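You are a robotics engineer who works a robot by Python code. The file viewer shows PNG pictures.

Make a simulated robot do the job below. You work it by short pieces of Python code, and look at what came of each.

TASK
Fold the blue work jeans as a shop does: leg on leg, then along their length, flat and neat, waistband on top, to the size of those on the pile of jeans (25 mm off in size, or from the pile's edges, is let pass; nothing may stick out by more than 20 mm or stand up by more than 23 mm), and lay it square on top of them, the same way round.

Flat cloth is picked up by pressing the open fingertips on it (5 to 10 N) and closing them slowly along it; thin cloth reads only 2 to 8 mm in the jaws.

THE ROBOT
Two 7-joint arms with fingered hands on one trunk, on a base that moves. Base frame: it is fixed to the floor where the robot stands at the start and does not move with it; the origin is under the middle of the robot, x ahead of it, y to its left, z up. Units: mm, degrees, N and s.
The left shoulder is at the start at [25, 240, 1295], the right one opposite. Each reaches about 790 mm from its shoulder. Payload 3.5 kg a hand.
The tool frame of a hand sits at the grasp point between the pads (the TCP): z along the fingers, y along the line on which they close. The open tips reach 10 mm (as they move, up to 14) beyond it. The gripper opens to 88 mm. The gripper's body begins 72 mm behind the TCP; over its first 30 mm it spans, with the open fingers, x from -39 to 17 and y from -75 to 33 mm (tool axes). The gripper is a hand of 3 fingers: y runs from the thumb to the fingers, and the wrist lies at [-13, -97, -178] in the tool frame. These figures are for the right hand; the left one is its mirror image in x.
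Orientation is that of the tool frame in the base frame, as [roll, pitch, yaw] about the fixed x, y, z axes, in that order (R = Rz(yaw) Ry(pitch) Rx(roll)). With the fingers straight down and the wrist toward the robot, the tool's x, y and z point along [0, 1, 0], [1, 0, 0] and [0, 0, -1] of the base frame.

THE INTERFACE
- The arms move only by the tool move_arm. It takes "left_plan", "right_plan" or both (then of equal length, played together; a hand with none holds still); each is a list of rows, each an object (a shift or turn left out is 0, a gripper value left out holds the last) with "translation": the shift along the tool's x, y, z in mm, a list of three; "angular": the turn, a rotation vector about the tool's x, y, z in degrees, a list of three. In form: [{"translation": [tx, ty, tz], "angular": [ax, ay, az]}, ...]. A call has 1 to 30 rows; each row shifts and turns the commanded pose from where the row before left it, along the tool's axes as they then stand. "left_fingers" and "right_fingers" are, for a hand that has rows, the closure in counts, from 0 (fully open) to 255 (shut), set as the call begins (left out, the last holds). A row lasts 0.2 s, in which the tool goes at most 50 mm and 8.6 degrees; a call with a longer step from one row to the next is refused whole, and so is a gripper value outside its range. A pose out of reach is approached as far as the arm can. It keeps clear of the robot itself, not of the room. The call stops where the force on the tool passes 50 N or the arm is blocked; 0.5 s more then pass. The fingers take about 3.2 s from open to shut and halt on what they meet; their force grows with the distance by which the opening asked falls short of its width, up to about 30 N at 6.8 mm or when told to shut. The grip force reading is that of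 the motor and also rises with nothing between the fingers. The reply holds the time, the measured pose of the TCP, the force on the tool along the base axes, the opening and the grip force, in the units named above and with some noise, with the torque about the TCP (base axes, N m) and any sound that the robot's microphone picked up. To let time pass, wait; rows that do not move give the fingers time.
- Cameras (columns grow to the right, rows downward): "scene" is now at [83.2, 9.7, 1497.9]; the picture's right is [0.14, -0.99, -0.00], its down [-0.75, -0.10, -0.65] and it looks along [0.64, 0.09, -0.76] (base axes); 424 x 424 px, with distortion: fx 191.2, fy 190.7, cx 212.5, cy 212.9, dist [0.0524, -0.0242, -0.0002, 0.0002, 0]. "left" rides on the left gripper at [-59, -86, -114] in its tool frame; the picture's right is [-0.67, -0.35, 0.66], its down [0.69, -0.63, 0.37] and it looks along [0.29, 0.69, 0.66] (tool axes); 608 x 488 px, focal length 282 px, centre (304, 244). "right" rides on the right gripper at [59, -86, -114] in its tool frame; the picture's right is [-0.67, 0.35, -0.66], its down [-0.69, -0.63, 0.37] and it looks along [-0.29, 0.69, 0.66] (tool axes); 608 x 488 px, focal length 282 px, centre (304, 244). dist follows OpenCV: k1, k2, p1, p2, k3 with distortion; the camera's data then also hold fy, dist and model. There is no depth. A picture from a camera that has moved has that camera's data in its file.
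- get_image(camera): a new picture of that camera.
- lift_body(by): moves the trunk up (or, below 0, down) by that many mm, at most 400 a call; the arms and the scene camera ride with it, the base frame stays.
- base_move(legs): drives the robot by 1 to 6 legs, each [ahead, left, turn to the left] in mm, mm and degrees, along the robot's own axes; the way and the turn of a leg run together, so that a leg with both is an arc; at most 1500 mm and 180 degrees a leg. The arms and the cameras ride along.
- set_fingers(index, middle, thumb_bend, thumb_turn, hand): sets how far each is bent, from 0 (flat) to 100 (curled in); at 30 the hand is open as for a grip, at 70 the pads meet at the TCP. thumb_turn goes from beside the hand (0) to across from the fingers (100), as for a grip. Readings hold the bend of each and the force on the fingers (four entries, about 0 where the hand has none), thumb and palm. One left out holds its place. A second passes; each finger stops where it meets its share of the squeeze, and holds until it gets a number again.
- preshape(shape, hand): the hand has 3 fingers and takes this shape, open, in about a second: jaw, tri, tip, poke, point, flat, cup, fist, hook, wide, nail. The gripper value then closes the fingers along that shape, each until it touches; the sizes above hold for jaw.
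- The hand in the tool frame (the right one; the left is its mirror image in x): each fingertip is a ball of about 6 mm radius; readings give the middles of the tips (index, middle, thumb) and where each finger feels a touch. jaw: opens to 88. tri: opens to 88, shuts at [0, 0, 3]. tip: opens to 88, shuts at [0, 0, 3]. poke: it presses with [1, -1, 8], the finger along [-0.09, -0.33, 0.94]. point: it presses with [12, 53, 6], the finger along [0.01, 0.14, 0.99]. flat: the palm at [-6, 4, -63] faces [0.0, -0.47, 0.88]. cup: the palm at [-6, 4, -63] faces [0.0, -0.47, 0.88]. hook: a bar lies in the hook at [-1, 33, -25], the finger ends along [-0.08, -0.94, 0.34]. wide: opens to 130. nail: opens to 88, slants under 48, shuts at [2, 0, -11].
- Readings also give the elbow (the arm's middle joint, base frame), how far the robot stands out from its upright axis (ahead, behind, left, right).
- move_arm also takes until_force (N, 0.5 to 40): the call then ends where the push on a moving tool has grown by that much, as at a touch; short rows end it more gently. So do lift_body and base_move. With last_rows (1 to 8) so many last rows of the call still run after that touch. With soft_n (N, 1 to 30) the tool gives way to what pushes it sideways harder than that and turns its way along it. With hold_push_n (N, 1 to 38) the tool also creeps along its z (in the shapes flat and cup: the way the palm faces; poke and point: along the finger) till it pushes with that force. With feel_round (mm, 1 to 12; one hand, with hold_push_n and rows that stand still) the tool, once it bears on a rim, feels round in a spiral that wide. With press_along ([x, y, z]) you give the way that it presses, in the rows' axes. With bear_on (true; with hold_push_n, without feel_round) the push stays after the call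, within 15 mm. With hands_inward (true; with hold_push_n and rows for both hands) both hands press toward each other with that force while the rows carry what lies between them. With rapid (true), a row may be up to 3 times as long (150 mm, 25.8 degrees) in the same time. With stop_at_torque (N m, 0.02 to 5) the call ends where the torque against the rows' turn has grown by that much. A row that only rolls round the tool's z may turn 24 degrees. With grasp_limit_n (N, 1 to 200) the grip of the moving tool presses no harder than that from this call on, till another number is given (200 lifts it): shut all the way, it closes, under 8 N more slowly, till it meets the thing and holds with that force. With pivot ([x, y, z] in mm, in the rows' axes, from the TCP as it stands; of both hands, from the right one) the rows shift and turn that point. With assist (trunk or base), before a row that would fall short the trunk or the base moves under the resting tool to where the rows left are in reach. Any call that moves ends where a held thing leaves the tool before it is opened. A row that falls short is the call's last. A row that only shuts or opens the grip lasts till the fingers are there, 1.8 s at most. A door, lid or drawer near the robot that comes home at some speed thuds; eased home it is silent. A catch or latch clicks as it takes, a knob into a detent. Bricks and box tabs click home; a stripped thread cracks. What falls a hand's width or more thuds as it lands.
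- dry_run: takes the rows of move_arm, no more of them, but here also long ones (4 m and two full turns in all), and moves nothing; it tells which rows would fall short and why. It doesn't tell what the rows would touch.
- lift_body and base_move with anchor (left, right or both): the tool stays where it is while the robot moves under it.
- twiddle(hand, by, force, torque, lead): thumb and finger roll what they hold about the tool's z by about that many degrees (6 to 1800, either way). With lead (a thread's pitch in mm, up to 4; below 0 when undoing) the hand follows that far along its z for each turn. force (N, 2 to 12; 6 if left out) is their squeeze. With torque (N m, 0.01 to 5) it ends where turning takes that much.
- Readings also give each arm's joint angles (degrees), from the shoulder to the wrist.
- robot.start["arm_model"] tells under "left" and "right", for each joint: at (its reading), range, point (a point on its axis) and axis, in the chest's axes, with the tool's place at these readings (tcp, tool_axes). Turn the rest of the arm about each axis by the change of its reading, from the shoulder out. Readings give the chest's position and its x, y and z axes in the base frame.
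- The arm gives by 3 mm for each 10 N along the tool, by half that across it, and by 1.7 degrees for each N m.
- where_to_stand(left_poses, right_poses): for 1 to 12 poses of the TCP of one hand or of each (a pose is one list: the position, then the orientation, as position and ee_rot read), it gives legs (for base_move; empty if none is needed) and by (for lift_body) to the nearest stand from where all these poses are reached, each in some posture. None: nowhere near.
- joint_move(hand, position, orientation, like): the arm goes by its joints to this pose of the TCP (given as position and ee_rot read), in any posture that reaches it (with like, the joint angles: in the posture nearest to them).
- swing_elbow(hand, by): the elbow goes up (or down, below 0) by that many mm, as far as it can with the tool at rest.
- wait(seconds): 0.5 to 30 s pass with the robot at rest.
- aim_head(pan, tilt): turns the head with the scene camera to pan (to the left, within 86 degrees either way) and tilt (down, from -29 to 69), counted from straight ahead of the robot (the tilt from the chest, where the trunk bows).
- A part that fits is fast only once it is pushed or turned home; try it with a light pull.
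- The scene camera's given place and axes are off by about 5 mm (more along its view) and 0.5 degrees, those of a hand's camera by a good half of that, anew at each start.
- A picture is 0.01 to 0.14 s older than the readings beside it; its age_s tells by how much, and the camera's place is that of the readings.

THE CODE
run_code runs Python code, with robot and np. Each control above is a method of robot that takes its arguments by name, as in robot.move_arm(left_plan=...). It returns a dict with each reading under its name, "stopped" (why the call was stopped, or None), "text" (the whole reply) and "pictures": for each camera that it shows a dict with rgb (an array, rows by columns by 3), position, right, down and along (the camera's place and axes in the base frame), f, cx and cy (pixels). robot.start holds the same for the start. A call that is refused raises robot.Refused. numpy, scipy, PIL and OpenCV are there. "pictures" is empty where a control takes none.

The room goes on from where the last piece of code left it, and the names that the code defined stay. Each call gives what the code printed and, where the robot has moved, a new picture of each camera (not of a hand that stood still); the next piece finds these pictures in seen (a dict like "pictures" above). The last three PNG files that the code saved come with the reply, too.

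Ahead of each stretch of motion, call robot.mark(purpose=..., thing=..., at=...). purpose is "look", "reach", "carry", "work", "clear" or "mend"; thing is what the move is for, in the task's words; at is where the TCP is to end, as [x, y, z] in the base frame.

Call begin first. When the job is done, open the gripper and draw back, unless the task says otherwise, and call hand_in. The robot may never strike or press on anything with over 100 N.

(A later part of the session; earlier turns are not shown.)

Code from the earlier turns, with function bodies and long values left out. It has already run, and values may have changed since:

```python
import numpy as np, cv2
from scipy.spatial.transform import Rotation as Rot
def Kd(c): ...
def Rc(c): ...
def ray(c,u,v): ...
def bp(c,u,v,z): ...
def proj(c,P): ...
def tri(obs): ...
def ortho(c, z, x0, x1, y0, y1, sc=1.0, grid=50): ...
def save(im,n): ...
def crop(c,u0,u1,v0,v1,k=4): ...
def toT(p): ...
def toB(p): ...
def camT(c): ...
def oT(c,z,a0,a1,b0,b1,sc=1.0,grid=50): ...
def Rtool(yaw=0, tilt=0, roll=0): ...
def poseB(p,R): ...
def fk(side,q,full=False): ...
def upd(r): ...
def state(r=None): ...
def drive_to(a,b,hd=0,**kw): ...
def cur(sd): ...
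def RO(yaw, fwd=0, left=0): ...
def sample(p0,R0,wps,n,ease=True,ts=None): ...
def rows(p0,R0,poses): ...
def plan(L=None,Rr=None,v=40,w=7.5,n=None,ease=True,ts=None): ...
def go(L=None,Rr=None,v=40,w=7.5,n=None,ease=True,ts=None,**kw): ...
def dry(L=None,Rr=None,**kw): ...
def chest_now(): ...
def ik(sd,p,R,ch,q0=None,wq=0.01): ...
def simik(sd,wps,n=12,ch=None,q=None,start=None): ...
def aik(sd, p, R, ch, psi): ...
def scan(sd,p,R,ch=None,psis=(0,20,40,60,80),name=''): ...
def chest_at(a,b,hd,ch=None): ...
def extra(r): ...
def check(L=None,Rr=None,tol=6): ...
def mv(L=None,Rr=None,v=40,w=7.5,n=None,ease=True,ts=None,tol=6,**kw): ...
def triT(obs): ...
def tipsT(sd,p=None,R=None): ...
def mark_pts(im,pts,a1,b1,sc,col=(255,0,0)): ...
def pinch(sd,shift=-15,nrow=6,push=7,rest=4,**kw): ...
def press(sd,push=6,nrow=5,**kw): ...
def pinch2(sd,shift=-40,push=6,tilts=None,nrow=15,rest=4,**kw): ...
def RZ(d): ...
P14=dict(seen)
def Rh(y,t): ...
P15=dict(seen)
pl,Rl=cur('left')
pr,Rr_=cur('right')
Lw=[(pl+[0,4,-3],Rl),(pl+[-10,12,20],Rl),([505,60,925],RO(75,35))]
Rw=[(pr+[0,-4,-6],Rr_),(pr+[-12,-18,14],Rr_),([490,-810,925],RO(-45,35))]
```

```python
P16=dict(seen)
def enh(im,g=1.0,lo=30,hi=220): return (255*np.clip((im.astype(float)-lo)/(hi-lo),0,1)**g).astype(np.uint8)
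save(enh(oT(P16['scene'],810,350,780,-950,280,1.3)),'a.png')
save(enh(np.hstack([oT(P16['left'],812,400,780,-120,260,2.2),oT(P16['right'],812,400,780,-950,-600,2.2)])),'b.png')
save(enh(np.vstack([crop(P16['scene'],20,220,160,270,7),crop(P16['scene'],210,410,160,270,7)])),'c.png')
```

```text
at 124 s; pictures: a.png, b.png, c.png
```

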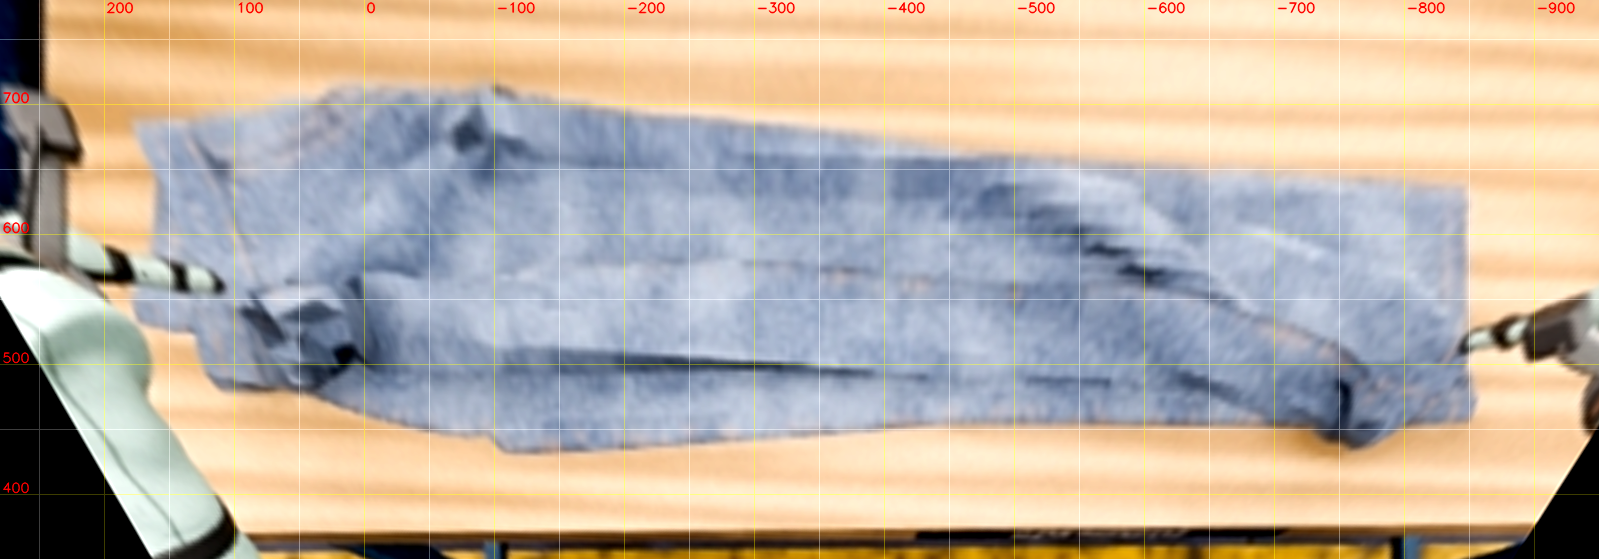

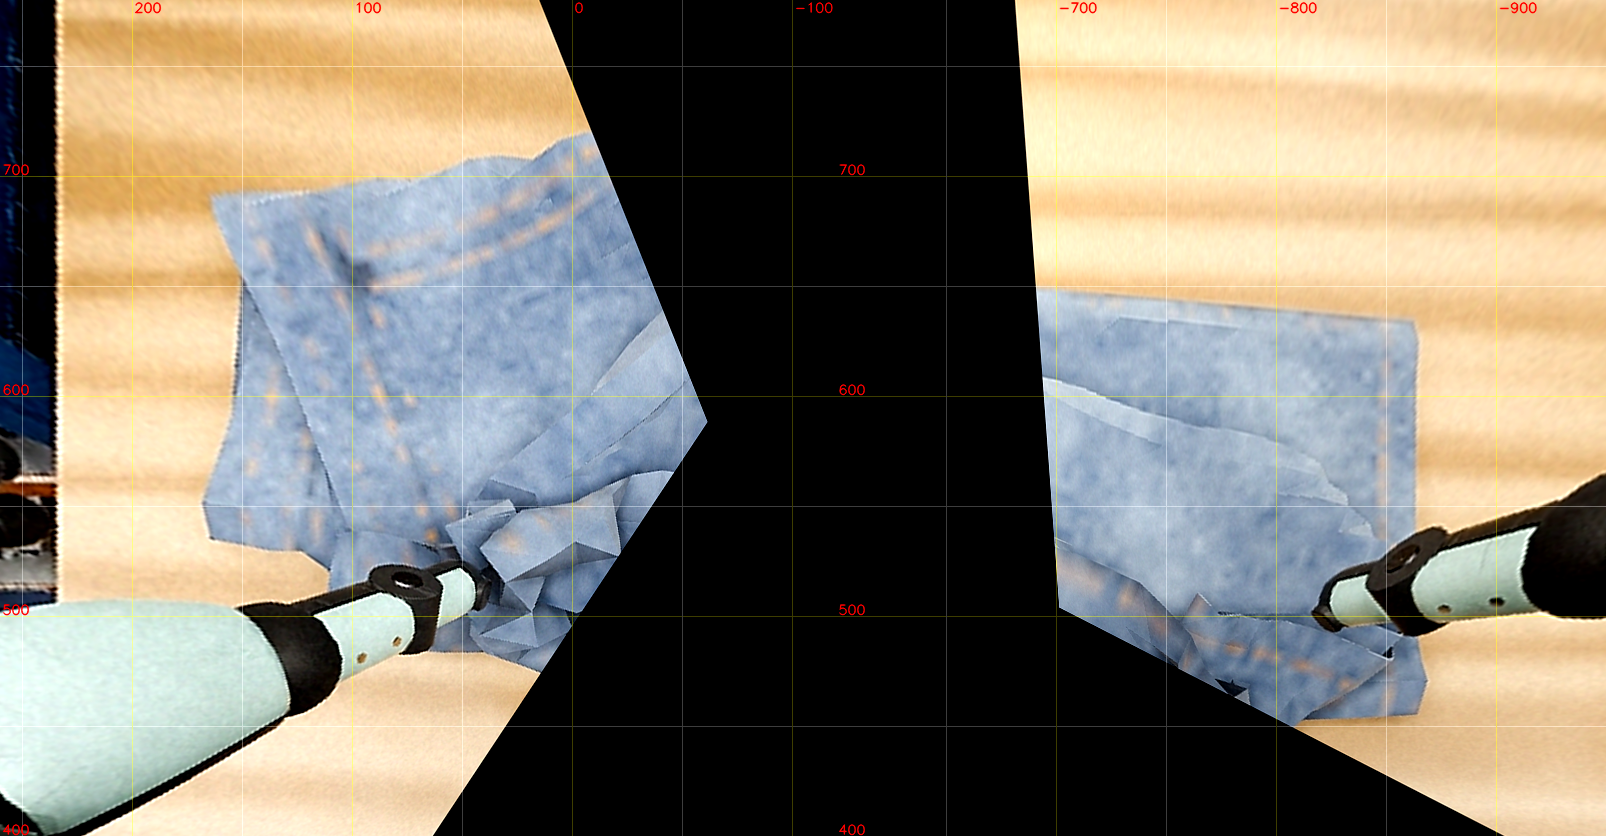

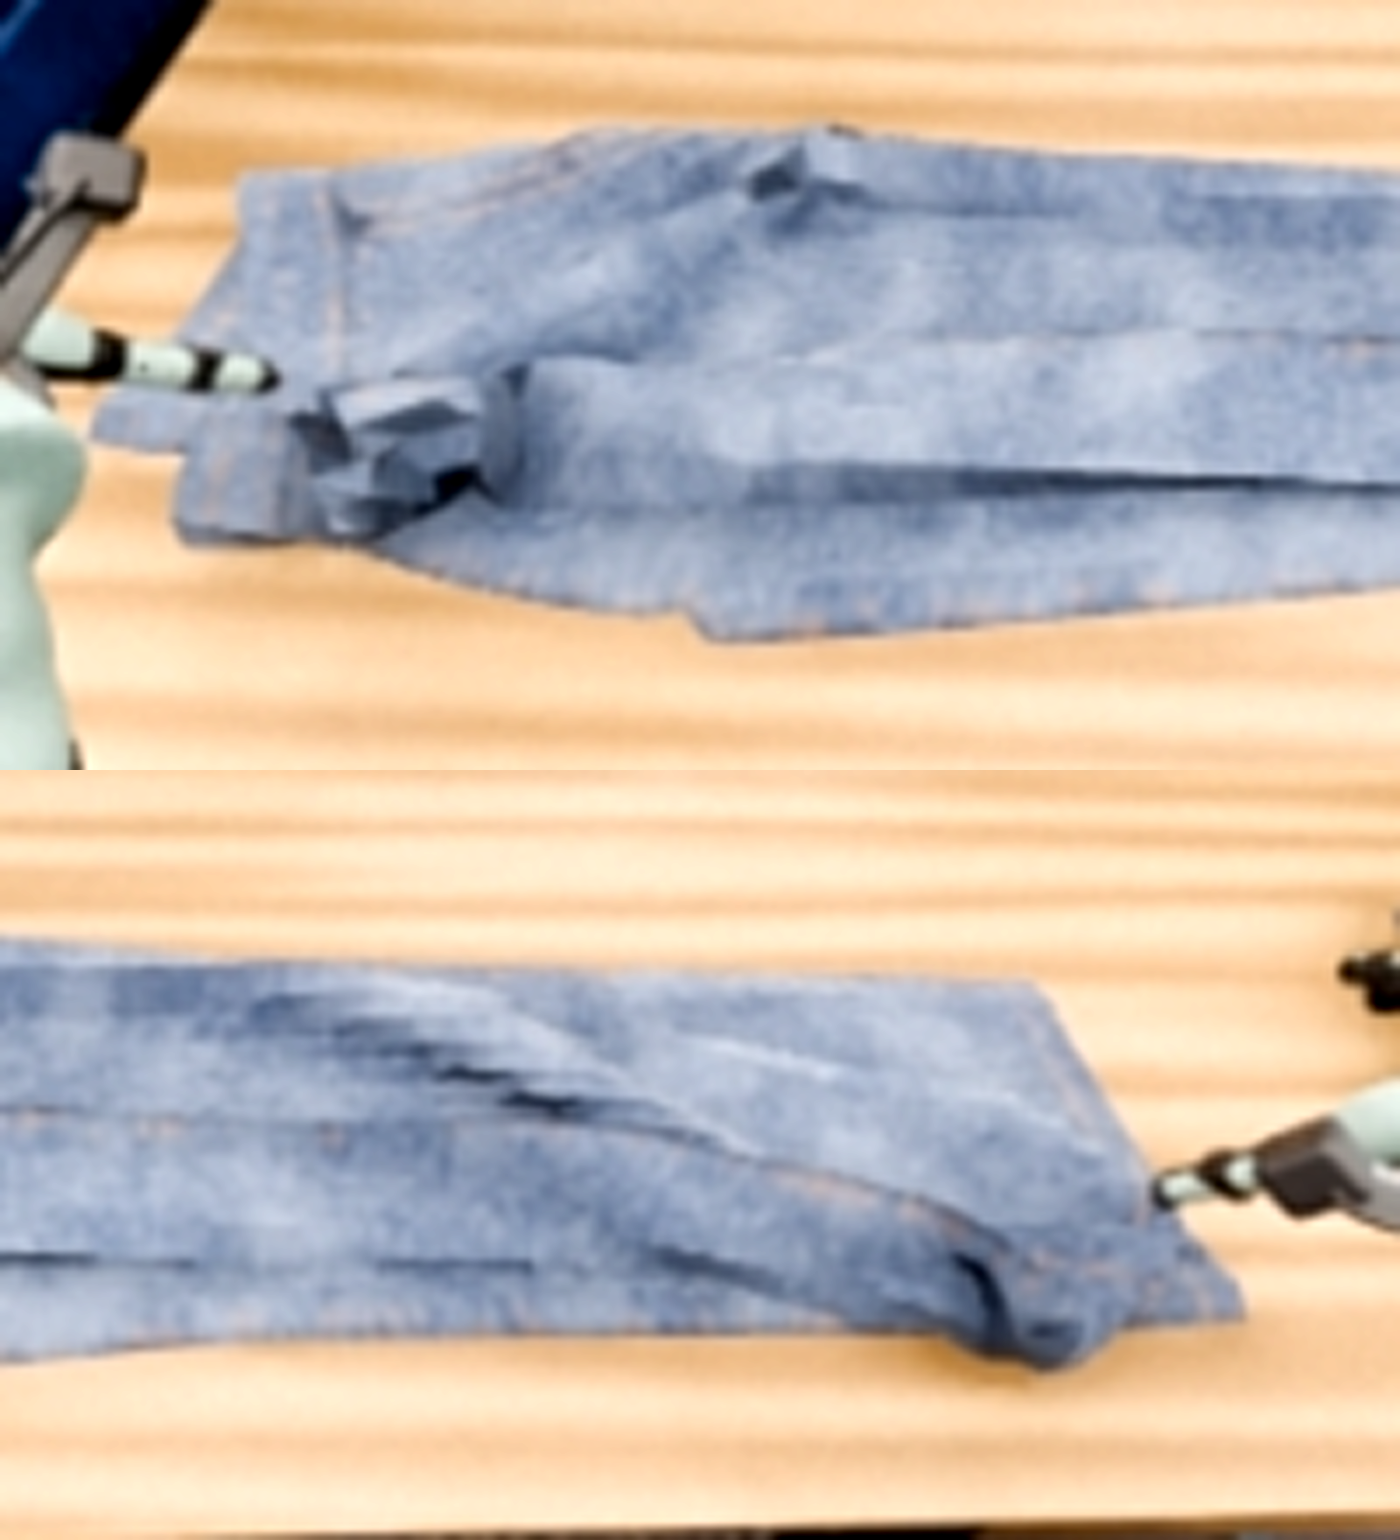

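```python
def chest_hi(a,b,hd,z=1280):
    f=(1293-z)/179.; x=-22+48*f; pit=1.3+9.2*f
    Z=RZ(hd); return np.array([a,b,0.])+Z@np.array([x,0,z]), Z@Rot.from_euler('y',pit,degrees=True).as_matrix()
ch=chest_hi(100,-350,0,1270)
for a in (580,425):
    scan('left',[a,-170,820],Rtool(-85,0,8),ch,(20,40,60),'rake')
    scan('right',[a,-520,820],Rtool(85,0,-8),ch,(20,40,60),'rake')
    scan('left',[a,-170,820],Rtool(-30,10,0),ch,(20,40,60),'closed')
print(np.round(Rtool(-85,0,8),2))
```

```text
rake left [580, -170, 820]
   psi 20 (array([ 25,  15,  -5,  72,  80, -94, -55]), 37, array([ 273,  -49, 1015]))
   psi 40 (array([ 27,  26, -21,  72,  89, -81, -54]), 48, array([ 283,   -5, 1036]))
   psi 60 (array([ 33,  35, -38,  72,  98, -67, -54]), 58, array([ 300,   29, 1069]))
rake right [580, -520, 820]
   psi 20 (array([ 25,  14,  -6,  72,  80, -93, -54]), 37, array([ 274, -648, 1015]))
   psi 40 (array([ 28,  25, -22,  72,  88, -80, -53]), 48, array([ 285, -692, 1036]))
   psi 60 (array([ 33,  35, -39,  73,  97, -66, -54]), 57, array([ 303, -725, 1068]))
closed left [580, -170, 820]
   psi 20 (array([ 10,  14,  -9,  90,  48, -59,  -8]), 36, array([194, -44, 984]))
   psi 40 (array([ 14,  27, -24,  90,  47, -50,   6]), 50, array([ 212,   13, 1008]))
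   psi 60 (array([ 21,  39, -40,  91,  43, -40,  23]), 53, array([ 241,   55, 1047]))
rake left [425, -170, 820]
   psi 20 (array([  -3,   15,   -6,  108,   79, -100,  -46]), 36, array([120, -34, 977]))
   psi 40 (array([  0,  30, -19, 108,  81, -83, -43]), 36, array([ 138,   34, 1005]))
   psi 60 (array([  7,  44, -34, 108,  82, -65, -40]), 35, array([ 172,   88, 1047]))
rake right [425, -520, 820]
   psi 20 (array([ -3,  15,  -8, 108,  78, -98, -46]), 36, array([ 122, -666,  977]))
   psi 40 (array([  1,  31, -21, 108,  80, -82, -42]), 36, array([ 142, -734, 1005]))
   psi 60 (array([  8,  44, -36, 108,  81, -64, -39]), 35, array([ 178, -786, 1047]))
closed left [425, -170, 820]
   psi 20 (array([-17,  16, -13, 117,  42, -58,  -7]), 27, array([ 41, -35, 988]))
   psi 40 (array([-12,  32, -25, 117,  34, -49,  13]), 26, array([  69,   38, 1012]))
   psi 60 (array([ -3,  46, -39, 118,  21, -43,  38]), 26, array([ 117,   95, 1047]))
[[ 0.99  0.09  0.14]
 [ 0.09 -1.    0.01]
 [ 0.14  0.   -0.99]]
at 124 s; pictures: none, as the robot has not moved
```

```python
robot.mark(purpose='mend',thing='rolled-back strip of the upper leg',at=list(toB([595,-520,870])))
r=upd(robot.lift_body(by=156)); extra(r); state(); assert not r['stopped']
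r=drive_to(100,-350,0); extra(r); state(); assert not r['stopped']
robot.aim_head(pan=0,tilt=55)
Lw=[([610,-20,980],RO(20,30)),([610,-110,910],RO(-40,12)),([600,-170,870],Rtool(-88,0,0))]
Rw=[([600,-720,980],RO(0,30)),([605,-600,910],RO(45,12)),([595,-520,870],Rtool(88,0,0))]
simik('left',Lw,8); simik('right',Rw,8)
```

```text
left T [ 506.4   62.5 1077.6] y [0.21 0.97 0.14] z [ 0.57 -0.   -0.82] F [-0.5 -0.2  1.3] open 88.0 grip 0.1 q [27.9, -13.0, 37.3, 127.2, -2.5, -96.9, 69.6] elb [ 217. -177. 1015.]
right T [ 490.8 -810.4 1079.7] y [ 0.58 -0.7   0.41] z [ 0.57  0.   -0.82] F [-0.1 -0.1  0. ] open 86.4 grip 0.1 q [0.1, 37.7, 14.6, 125.0, 31.2, -81.6, 84.0] elb [  76. -780. 1040.]
t 126.5 base T [  49.  -349.5] -1.1 chest T [  26.8 -349.3 1274.9] chest z ax [ 0.032 -0.002  1.   ] out [500.0, 260.0, 490.0, 510.0] trunk [-349.0, 105.0] stopped None
left T [ 552.1   71.  1077.2] y [0.19 0.97 0.14] z [ 0.57  0.01 -0.82] F [-0.8 -0.5  0.7] open 88.0 grip 0.0 q [24.1, -7.6, 31.8, 127.1, 1.7, -101.8, 77.6] elb [ 254. -145. 1004.]
right T [ 553.7 -801.9 1079.4] y [ 0.6  -0.69  0.41] z [ 0.57  0.01 -0.82] F [-0.1 -0.5  0.3] open 86.4 grip 0.1 q [0.1, 37.8, 14.7, 125.2, 31.3, -81.9, 84.2] elb [ 136. -780. 1040.]
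t 128.8 base T [  98.4 -349. ] -0.4 chest T [  81.6 -350.6 1274.5] chest z ax [ 0.036 -0.001  0.999] out [500.0, 260.0, 490.0, 510.0] trunk [-349.0, 105.0] stopped None
left [ 580.   41. 1042.] [ 15.  -2.  21. 122.   5. -87.  69.] 0.8 [ 215. -114.  986.]
left [ 601.   11. 1010.] [  9.   6.  12. 117.   9. -74.  59.] 0.7 [187. -73. 981.]
left [610. -20. 980.] [  5.  15.   4. 113.  13. -62.  48.] 0.7 [170. -28. 987.]
left [610. -51. 954.] [  6.  28.  -5. 109.  30. -57.  34.] 1.1 [ 177.   30. 1011.]
left [610. -83. 930.] [ 12.  38. -15. 103.  48. -54.  17.] 1.4 [ 206.   67. 1042.]
left [ 610. -113.  908.] [ 21.  41. -23.  94.  68. -58.  -5.] 1.7 [ 246.   70. 1063.]
left [ 606. -142.  888.] [ 29.  37. -25.  81.  90. -71. -31.] 1.9 [ 287.   46. 1069.]
left [ 600. -170.  870.] [ 39.  30. -29.  64. 104. -89. -47.] 1.8 [ 333.    5. 1082.]
right [ 576. -776. 1040.] [ -1.  42.   6. 119.  26. -64.  72.] 1.1 [ 134. -795. 1053.]
right [ 594. -746. 1004.] [  1.  47.  -3. 113.  24. -49.  61.] 0.9 [ 142. -810. 1068.]
right [ 601. -712.  974.] [  4.  53. -14. 108.  25. -39.  50.] 0.8 [ 160. -827. 1090.]
right [ 603. -671.  947.] [ 14.  61. -29. 104.  37. -33.  37.] 1.5 [ 199. -842. 1125.]
right [ 605. -628.  924.] [ 28.  63. -45. 100.  54. -31.  19.] 2.5 [ 246. -837. 1149.]
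right [ 605. -589.  904.] [ 36.  58. -52.  92.  80. -37. -10.] 3.5 [ 284. -815. 1148.]
right [ 601. -553.  886.] [ 40.  49. -50.  81. 103. -54. -37.] 2.6 [ 314. -779. 1129.]
right [ 595. -520.  870.] [ 47.  39. -52.  66. 116. -72. -51.] 1.9 [ 349. -731. 1122.]
at 130 s; pictures: scene, right, left
```

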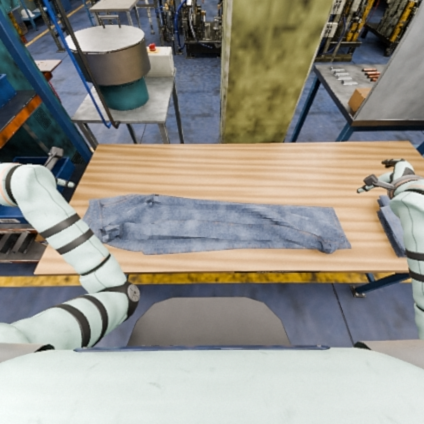

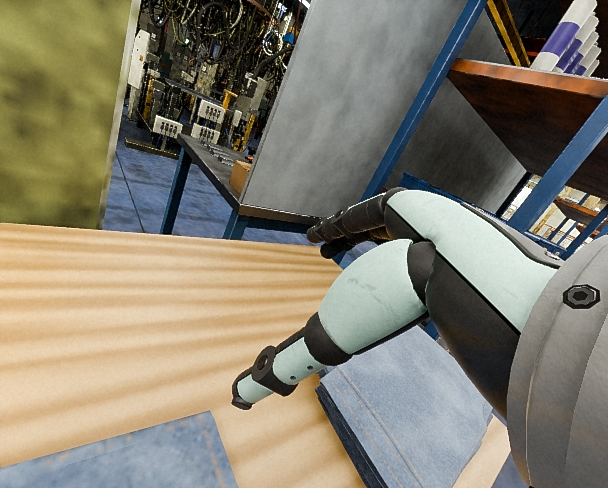

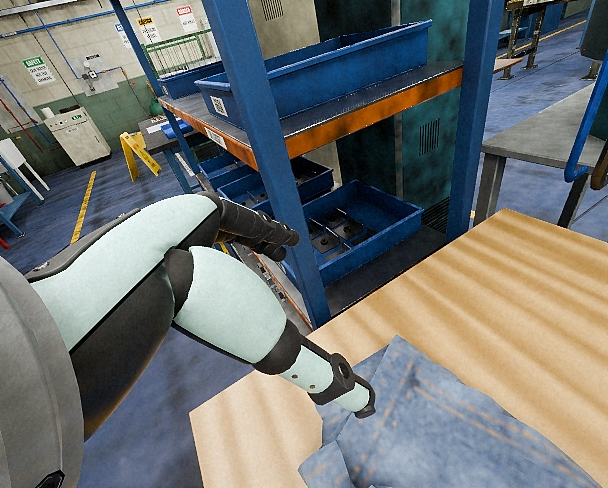

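```python
P17=dict(seen)
r=mv(Lw,Rw,v=45,w=8.3)
```

```text
left T [ 598.2 -169.4  871.4] y [ 0.03 -1.   -0.  ] z [ 0.  0. -1.] F [1.5 0.6 0.6] open 88.0 grip 0.1 q [47.5, 40.7, -53.5, 65.0, 119.4, -71.7, -53.5] elb [ 349.   35. 1131.]
right T [ 593.2 -520.   871.4] y [0.04 1.   0.  ] z [ 0.  0. -1.] F [-0.2 -1.1 -0.3] open 86.4 grip 0.0 q [52.9, 42.9, -65.6, 66.4, 125.7, -63.4, -56.3] elb [ 359. -739. 1153.]
t 136.4 base T [  98. -349.] -0.4 chest T [  79.1 -349.7 1275. ] chest z ax [ 0.034 -0.     0.999] out [570.0, 260.0, 460.0, 460.0] trunk [-349.0, 105.0] stopped None
at 136 s; pictures: scene, right, left
```

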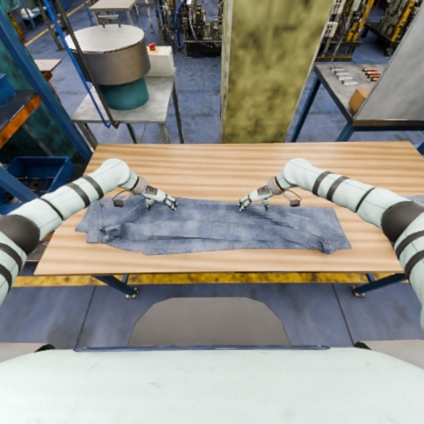

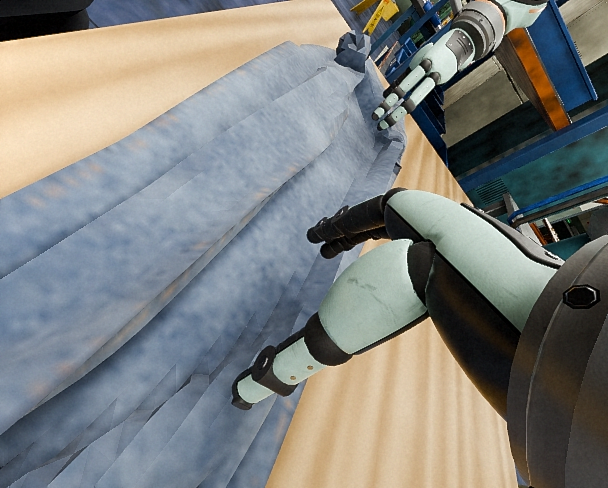

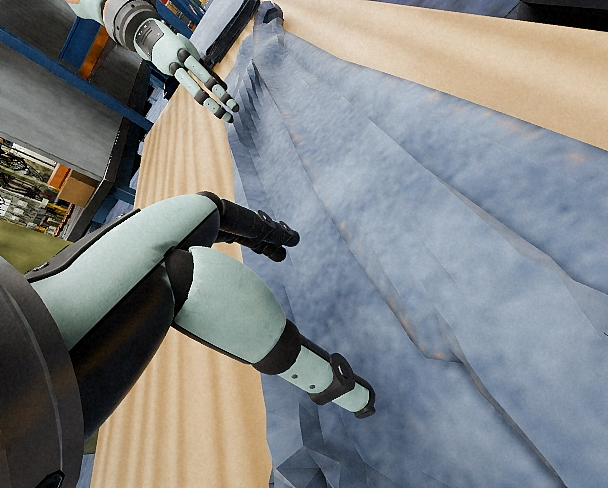

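```python
P18=dict(seen)
def stack_orth(cams,z,a0,a1,b0,b1,sc,grid=50,e=True):
    ims=[oT(c,z,a0,a1,b0,b1,sc,grid) for c in cams]
    im=np.vstack(ims); return enh(im) if e else im
save(stack_orth([P18['left'],P18['right']],820,400,750,-880,200,1.5),'a.png')
def sweep(cA,cB,a0,a1,b0,b1,zs,sc=1.0,win=15):
    best=None; sco=[]
    for z in zs:
        A=oT(cA,z,a0,a1,b0,b1,sc,0).astype(np.float32); B=oT(cB,z,a0,a1,b0,b1,sc,0).astype(np.float32)
        va=(A.sum(2)>0)&(B.sum(2)>0)
        A=cv2.GaussianBlur(A.mean(2),(0,0),1.5*sc);B=cv2.GaussianBlur(B.mean(2),(0,0),1.5*sc)
        A-=cv2.GaussianBlur(A,(0,0),8*sc);B-=cv2.GaussianBlur(B,(0,0),8*sc)
        g=lambda x: cv2.GaussianBlur(x,(0,0),win*sc)
        n=g(A*B)/np.sqrt(g(A*A)*g(B*B)+1e-6); n[~va]=-1; sco.append(n)
    sco=np.array(sco); return np.array(zs)[sco.argmax(0)],sco.max(0)
def showh(h,s,a1,b1,sc,lo=798,hi=850,thr=0.3,k=2):
    col=cv2.applyColorMap((255*np.clip((h-lo)/(hi-lo),0,1)).astype(np.uint8),cv2.COLORMAP_JET)[...,::-1].copy(); col[s<thr]=0
    col=cv2.resize(col,None,fx=k,fy=k,interpolation=cv2.INTER_NEAREST)
    for i in range(15,h.shape[0],int(25*sc)):
        for j in range(15,h.shape[1],int(40*sc)):
            if s[i,j]>thr: cv2.putText(col,str(int(h[i,j]-800)),(j*k-8,i*k+4),0,0.45,(255,255,255),1,cv2.LINE_AA)
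    return col
h,s_=sweep(P18['left'],P18['right'],400,750,-650,-50,np.arange(796,850,1.0),1.0,9)
save(showh(h,s_,750,-50,1.0),'b.png')
```

```text
at 136 s; pictures: a.png, b.png
```

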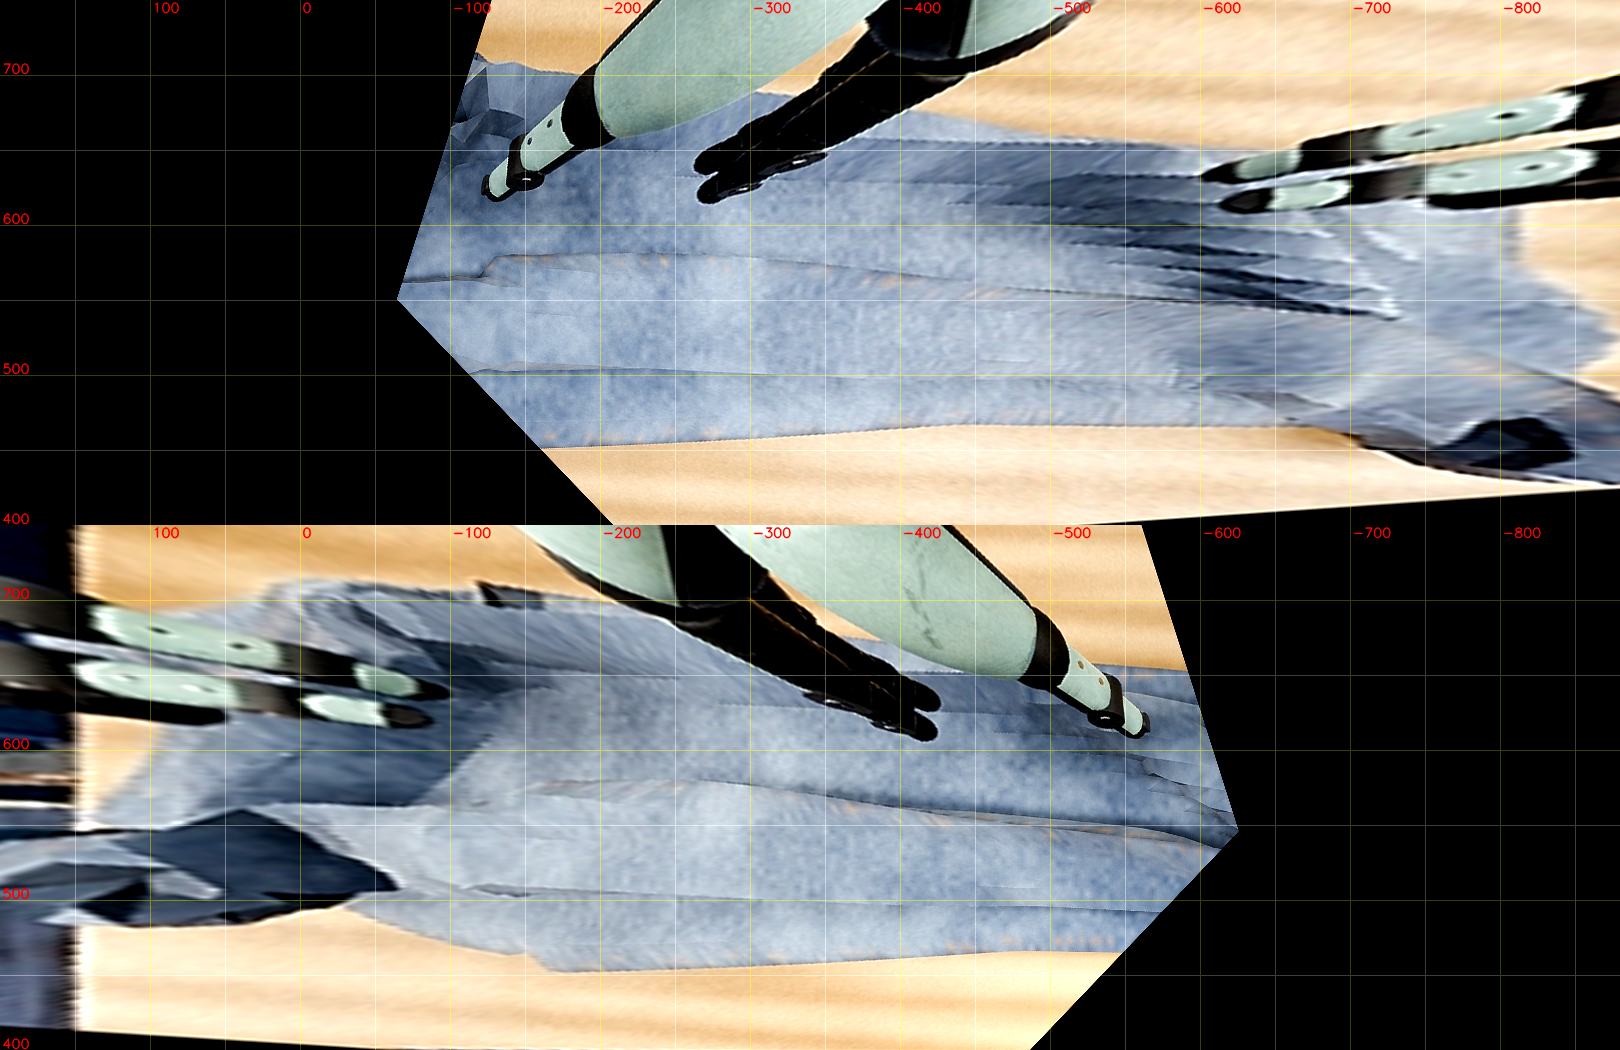

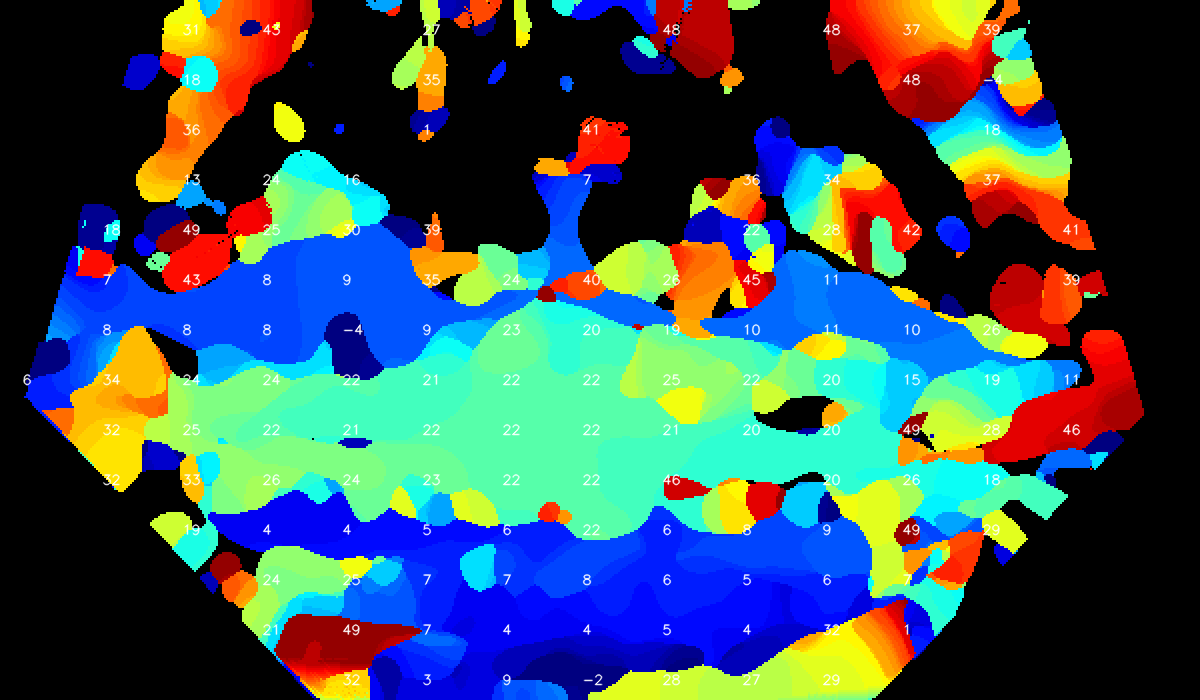

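```python
RL=Rtool(-88,0,0); RR=Rtool(88,0,0)
robot.mark(purpose='mend',thing='rolled-back strip of the upper leg',at=list(toB([415,-460,830])))
r=mv([([602,-175,821],RL)],[([582,-460,823],RR)],v=20)
Lw=[([560,-175,821],RL),([520,-175,829],RL),([480,-175,832],RL),([425,-175,826],RL)]
Rw=[([545,-460,822],RR),([510,-460,829],RR),([470,-460,832],RR),([415,-460,826],RR)]
r=mv(Lw,Rw,v=14)
```

```text
left T [ 602.4 -175.2  821.1] y [ 0.04 -1.    0.  ] z [ 0. -0. -1.] F [ 0.3  0.3 -1.1] open 88.0 grip 0.0 q [46.6, 33.0, -52.5, 51.8, 118.5, -70.6, -62.6] elb [ 354.    2. 1108.]
right T [ 582.5 -459.7  822.5] y [ 0.04  1.   -0.01] z [-0.   -0.01 -1.  ] F [-1.4 -1.   0.6] open 86.4 grip 0.1 q [52.7, 33.0, -69.7, 60.4, 120.3, -56.2, -56.4] elb [ 367. -694. 1125.]
t 138.4 base T [  98. -349.] -0.4 chest T [  79.4 -349.5 1274. ] chest z ax [0.034 0.    0.999] out [570.0, 260.0, 420.0, 410.0] trunk [-349.0, 105.0] stopped None
left T [ 424.3 -174.9  826.8] y [ 0.04 -1.    0.  ] z [ 0. -0. -1.] F [ 0.6 -0.   0. ] open 88.0 grip 0.0 q [26.6, 55.6, -58.2, 103.2, 96.4, -52.0, -40.3] elb [ 247.  114. 1115.]
right T [ 414.5 -460.3  826.1] y [0.03 1.   0.  ] z [ 0.  0. -1.] F [-0.1 -1.3 -0.2] open 86.4 grip 0.0 q [43.4, 51.7, -80.4, 104.8, 85.4, -37.6, -25.6] elb [ 308. -786. 1138.]
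t 142.0 base T [  98. -349.] -0.4 chest T [  77.2 -349.5 1275.4] chest z ax [0.032 0.    1.   ] out [390.0, 260.0, 540.0, 500.0] trunk [-349.0, 105.0] stopped None
at 142 s; pictures: scene, right, left
```

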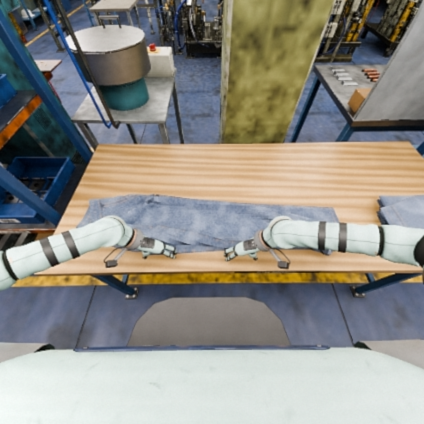

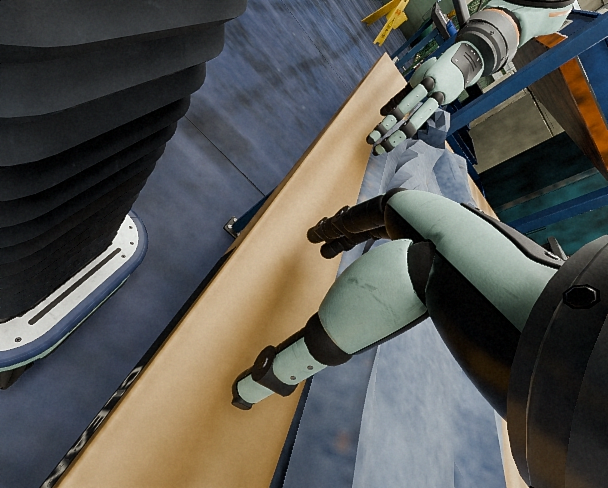

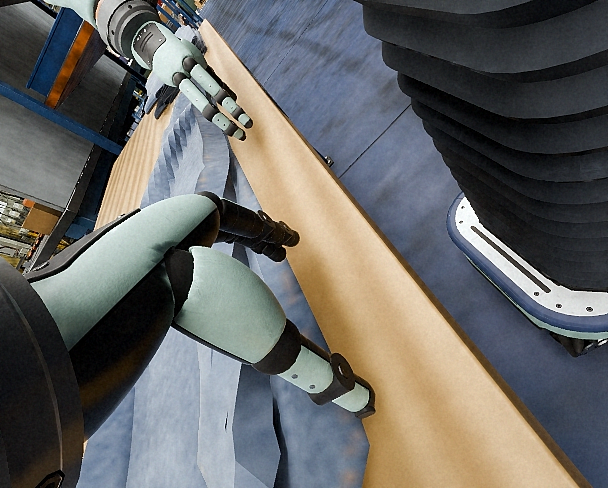

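```python
P19=dict(seen)
robot.mark(purpose='mend',thing='waist and hem corners of the upper leg',at=list(toB([580,-720,960])))
Lw=[([450,-130,890],RL),([570,10,950],Rtool(-75,5,0))]
Rw=[([445,-520,890],RR),([570,-730,950],Rtool(75,5,0))]
simik('left',Lw,3); simik('right',Rw,3)
r=mv(Lw,Rw,v=45)
P20=dict(seen)
```

```text
left [ 459. -116.  900.] [ 30.  66. -51. 105. 113. -59. -45.] 0.9 [ 247.  145. 1166.]
left [508. -55. 935.] [ 31.  70. -45.  94. 128. -66. -51.] 1.0 [ 246.  154. 1186.]
left [570.  10. 950.] [ 37.  65. -42.  73. 138. -76. -58.] 1.6 [ 273.  139. 1184.]
right [ 458. -544.  902.] [ 45.  67. -71. 107. 111. -46. -41.] 2.0 [ 284. -833. 1197.]
right [ 510. -634.  936.] [ 42.  73. -60.  95. 133. -57. -56.] 1.7 [ 263. -851. 1217.]
right [ 570. -730.  950.] [ 43.  69. -55.  68. 148. -74. -66.] 2.2 [ 278. -840. 1209.]
left T [569.9   9.3 949.7] y [ 0.25 -0.96  0.09] z [ 0.02 -0.09 -1.  ] F [ 2.4 -0.5  1.5] open 88.0 grip 0.0 q [37.3, 66.3, -43.2, 72.8, 140.1, -76.4, -58.7] elb [ 273.  140. 1187.]
right T [ 568.8 -730.5  950.3] y [0.26 0.96 0.09] z [ 0.03  0.08 -1.  ] F [-0.6 -0.6  0.1] open 86.4 grip 0.1 q [44.7, 70.3, -57.5, 69.5, 150.4, -72.4, -67.2] elb [ 277. -844. 1215.]
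t 144.5 base T [  98. -349.] -0.4 chest T [  78.2 -349.7 1273.7] chest z ax [ 0.033 -0.     0.999] out [510.0, 260.0, 560.0, 560.0] trunk [-349.0, 105.0] stopped None
at 145 s; pictures: scene, right, left
```

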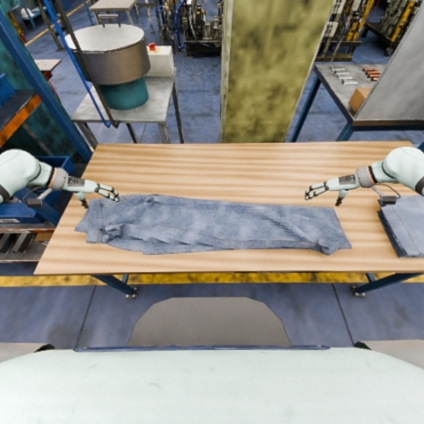

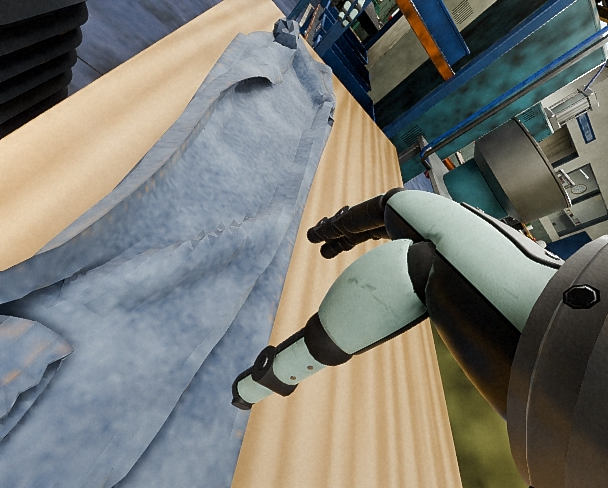

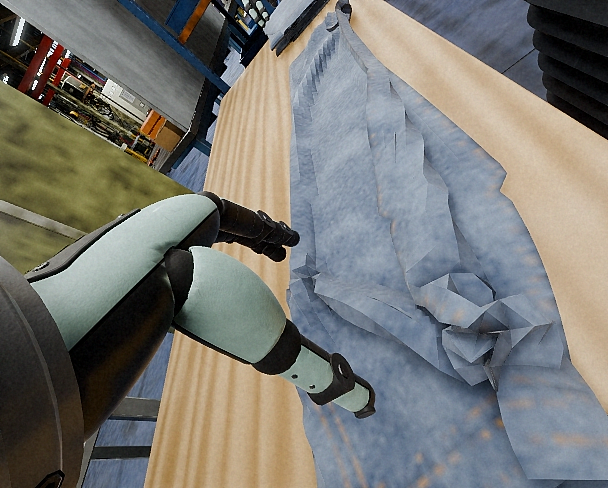

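```python
save(stack_orth([P20['left'],P20['right'],P20['scene']],818,390,740,-900,200,1.4),'a.png')
save(enh(crop(P20['left'],280,608,130,488,4)),'b.png')
save(enh(crop(P20['right'],0,350,10,488,3)),'c.png')
```

```text
at 145 s; pictures: a.png, b.png, c.png
```

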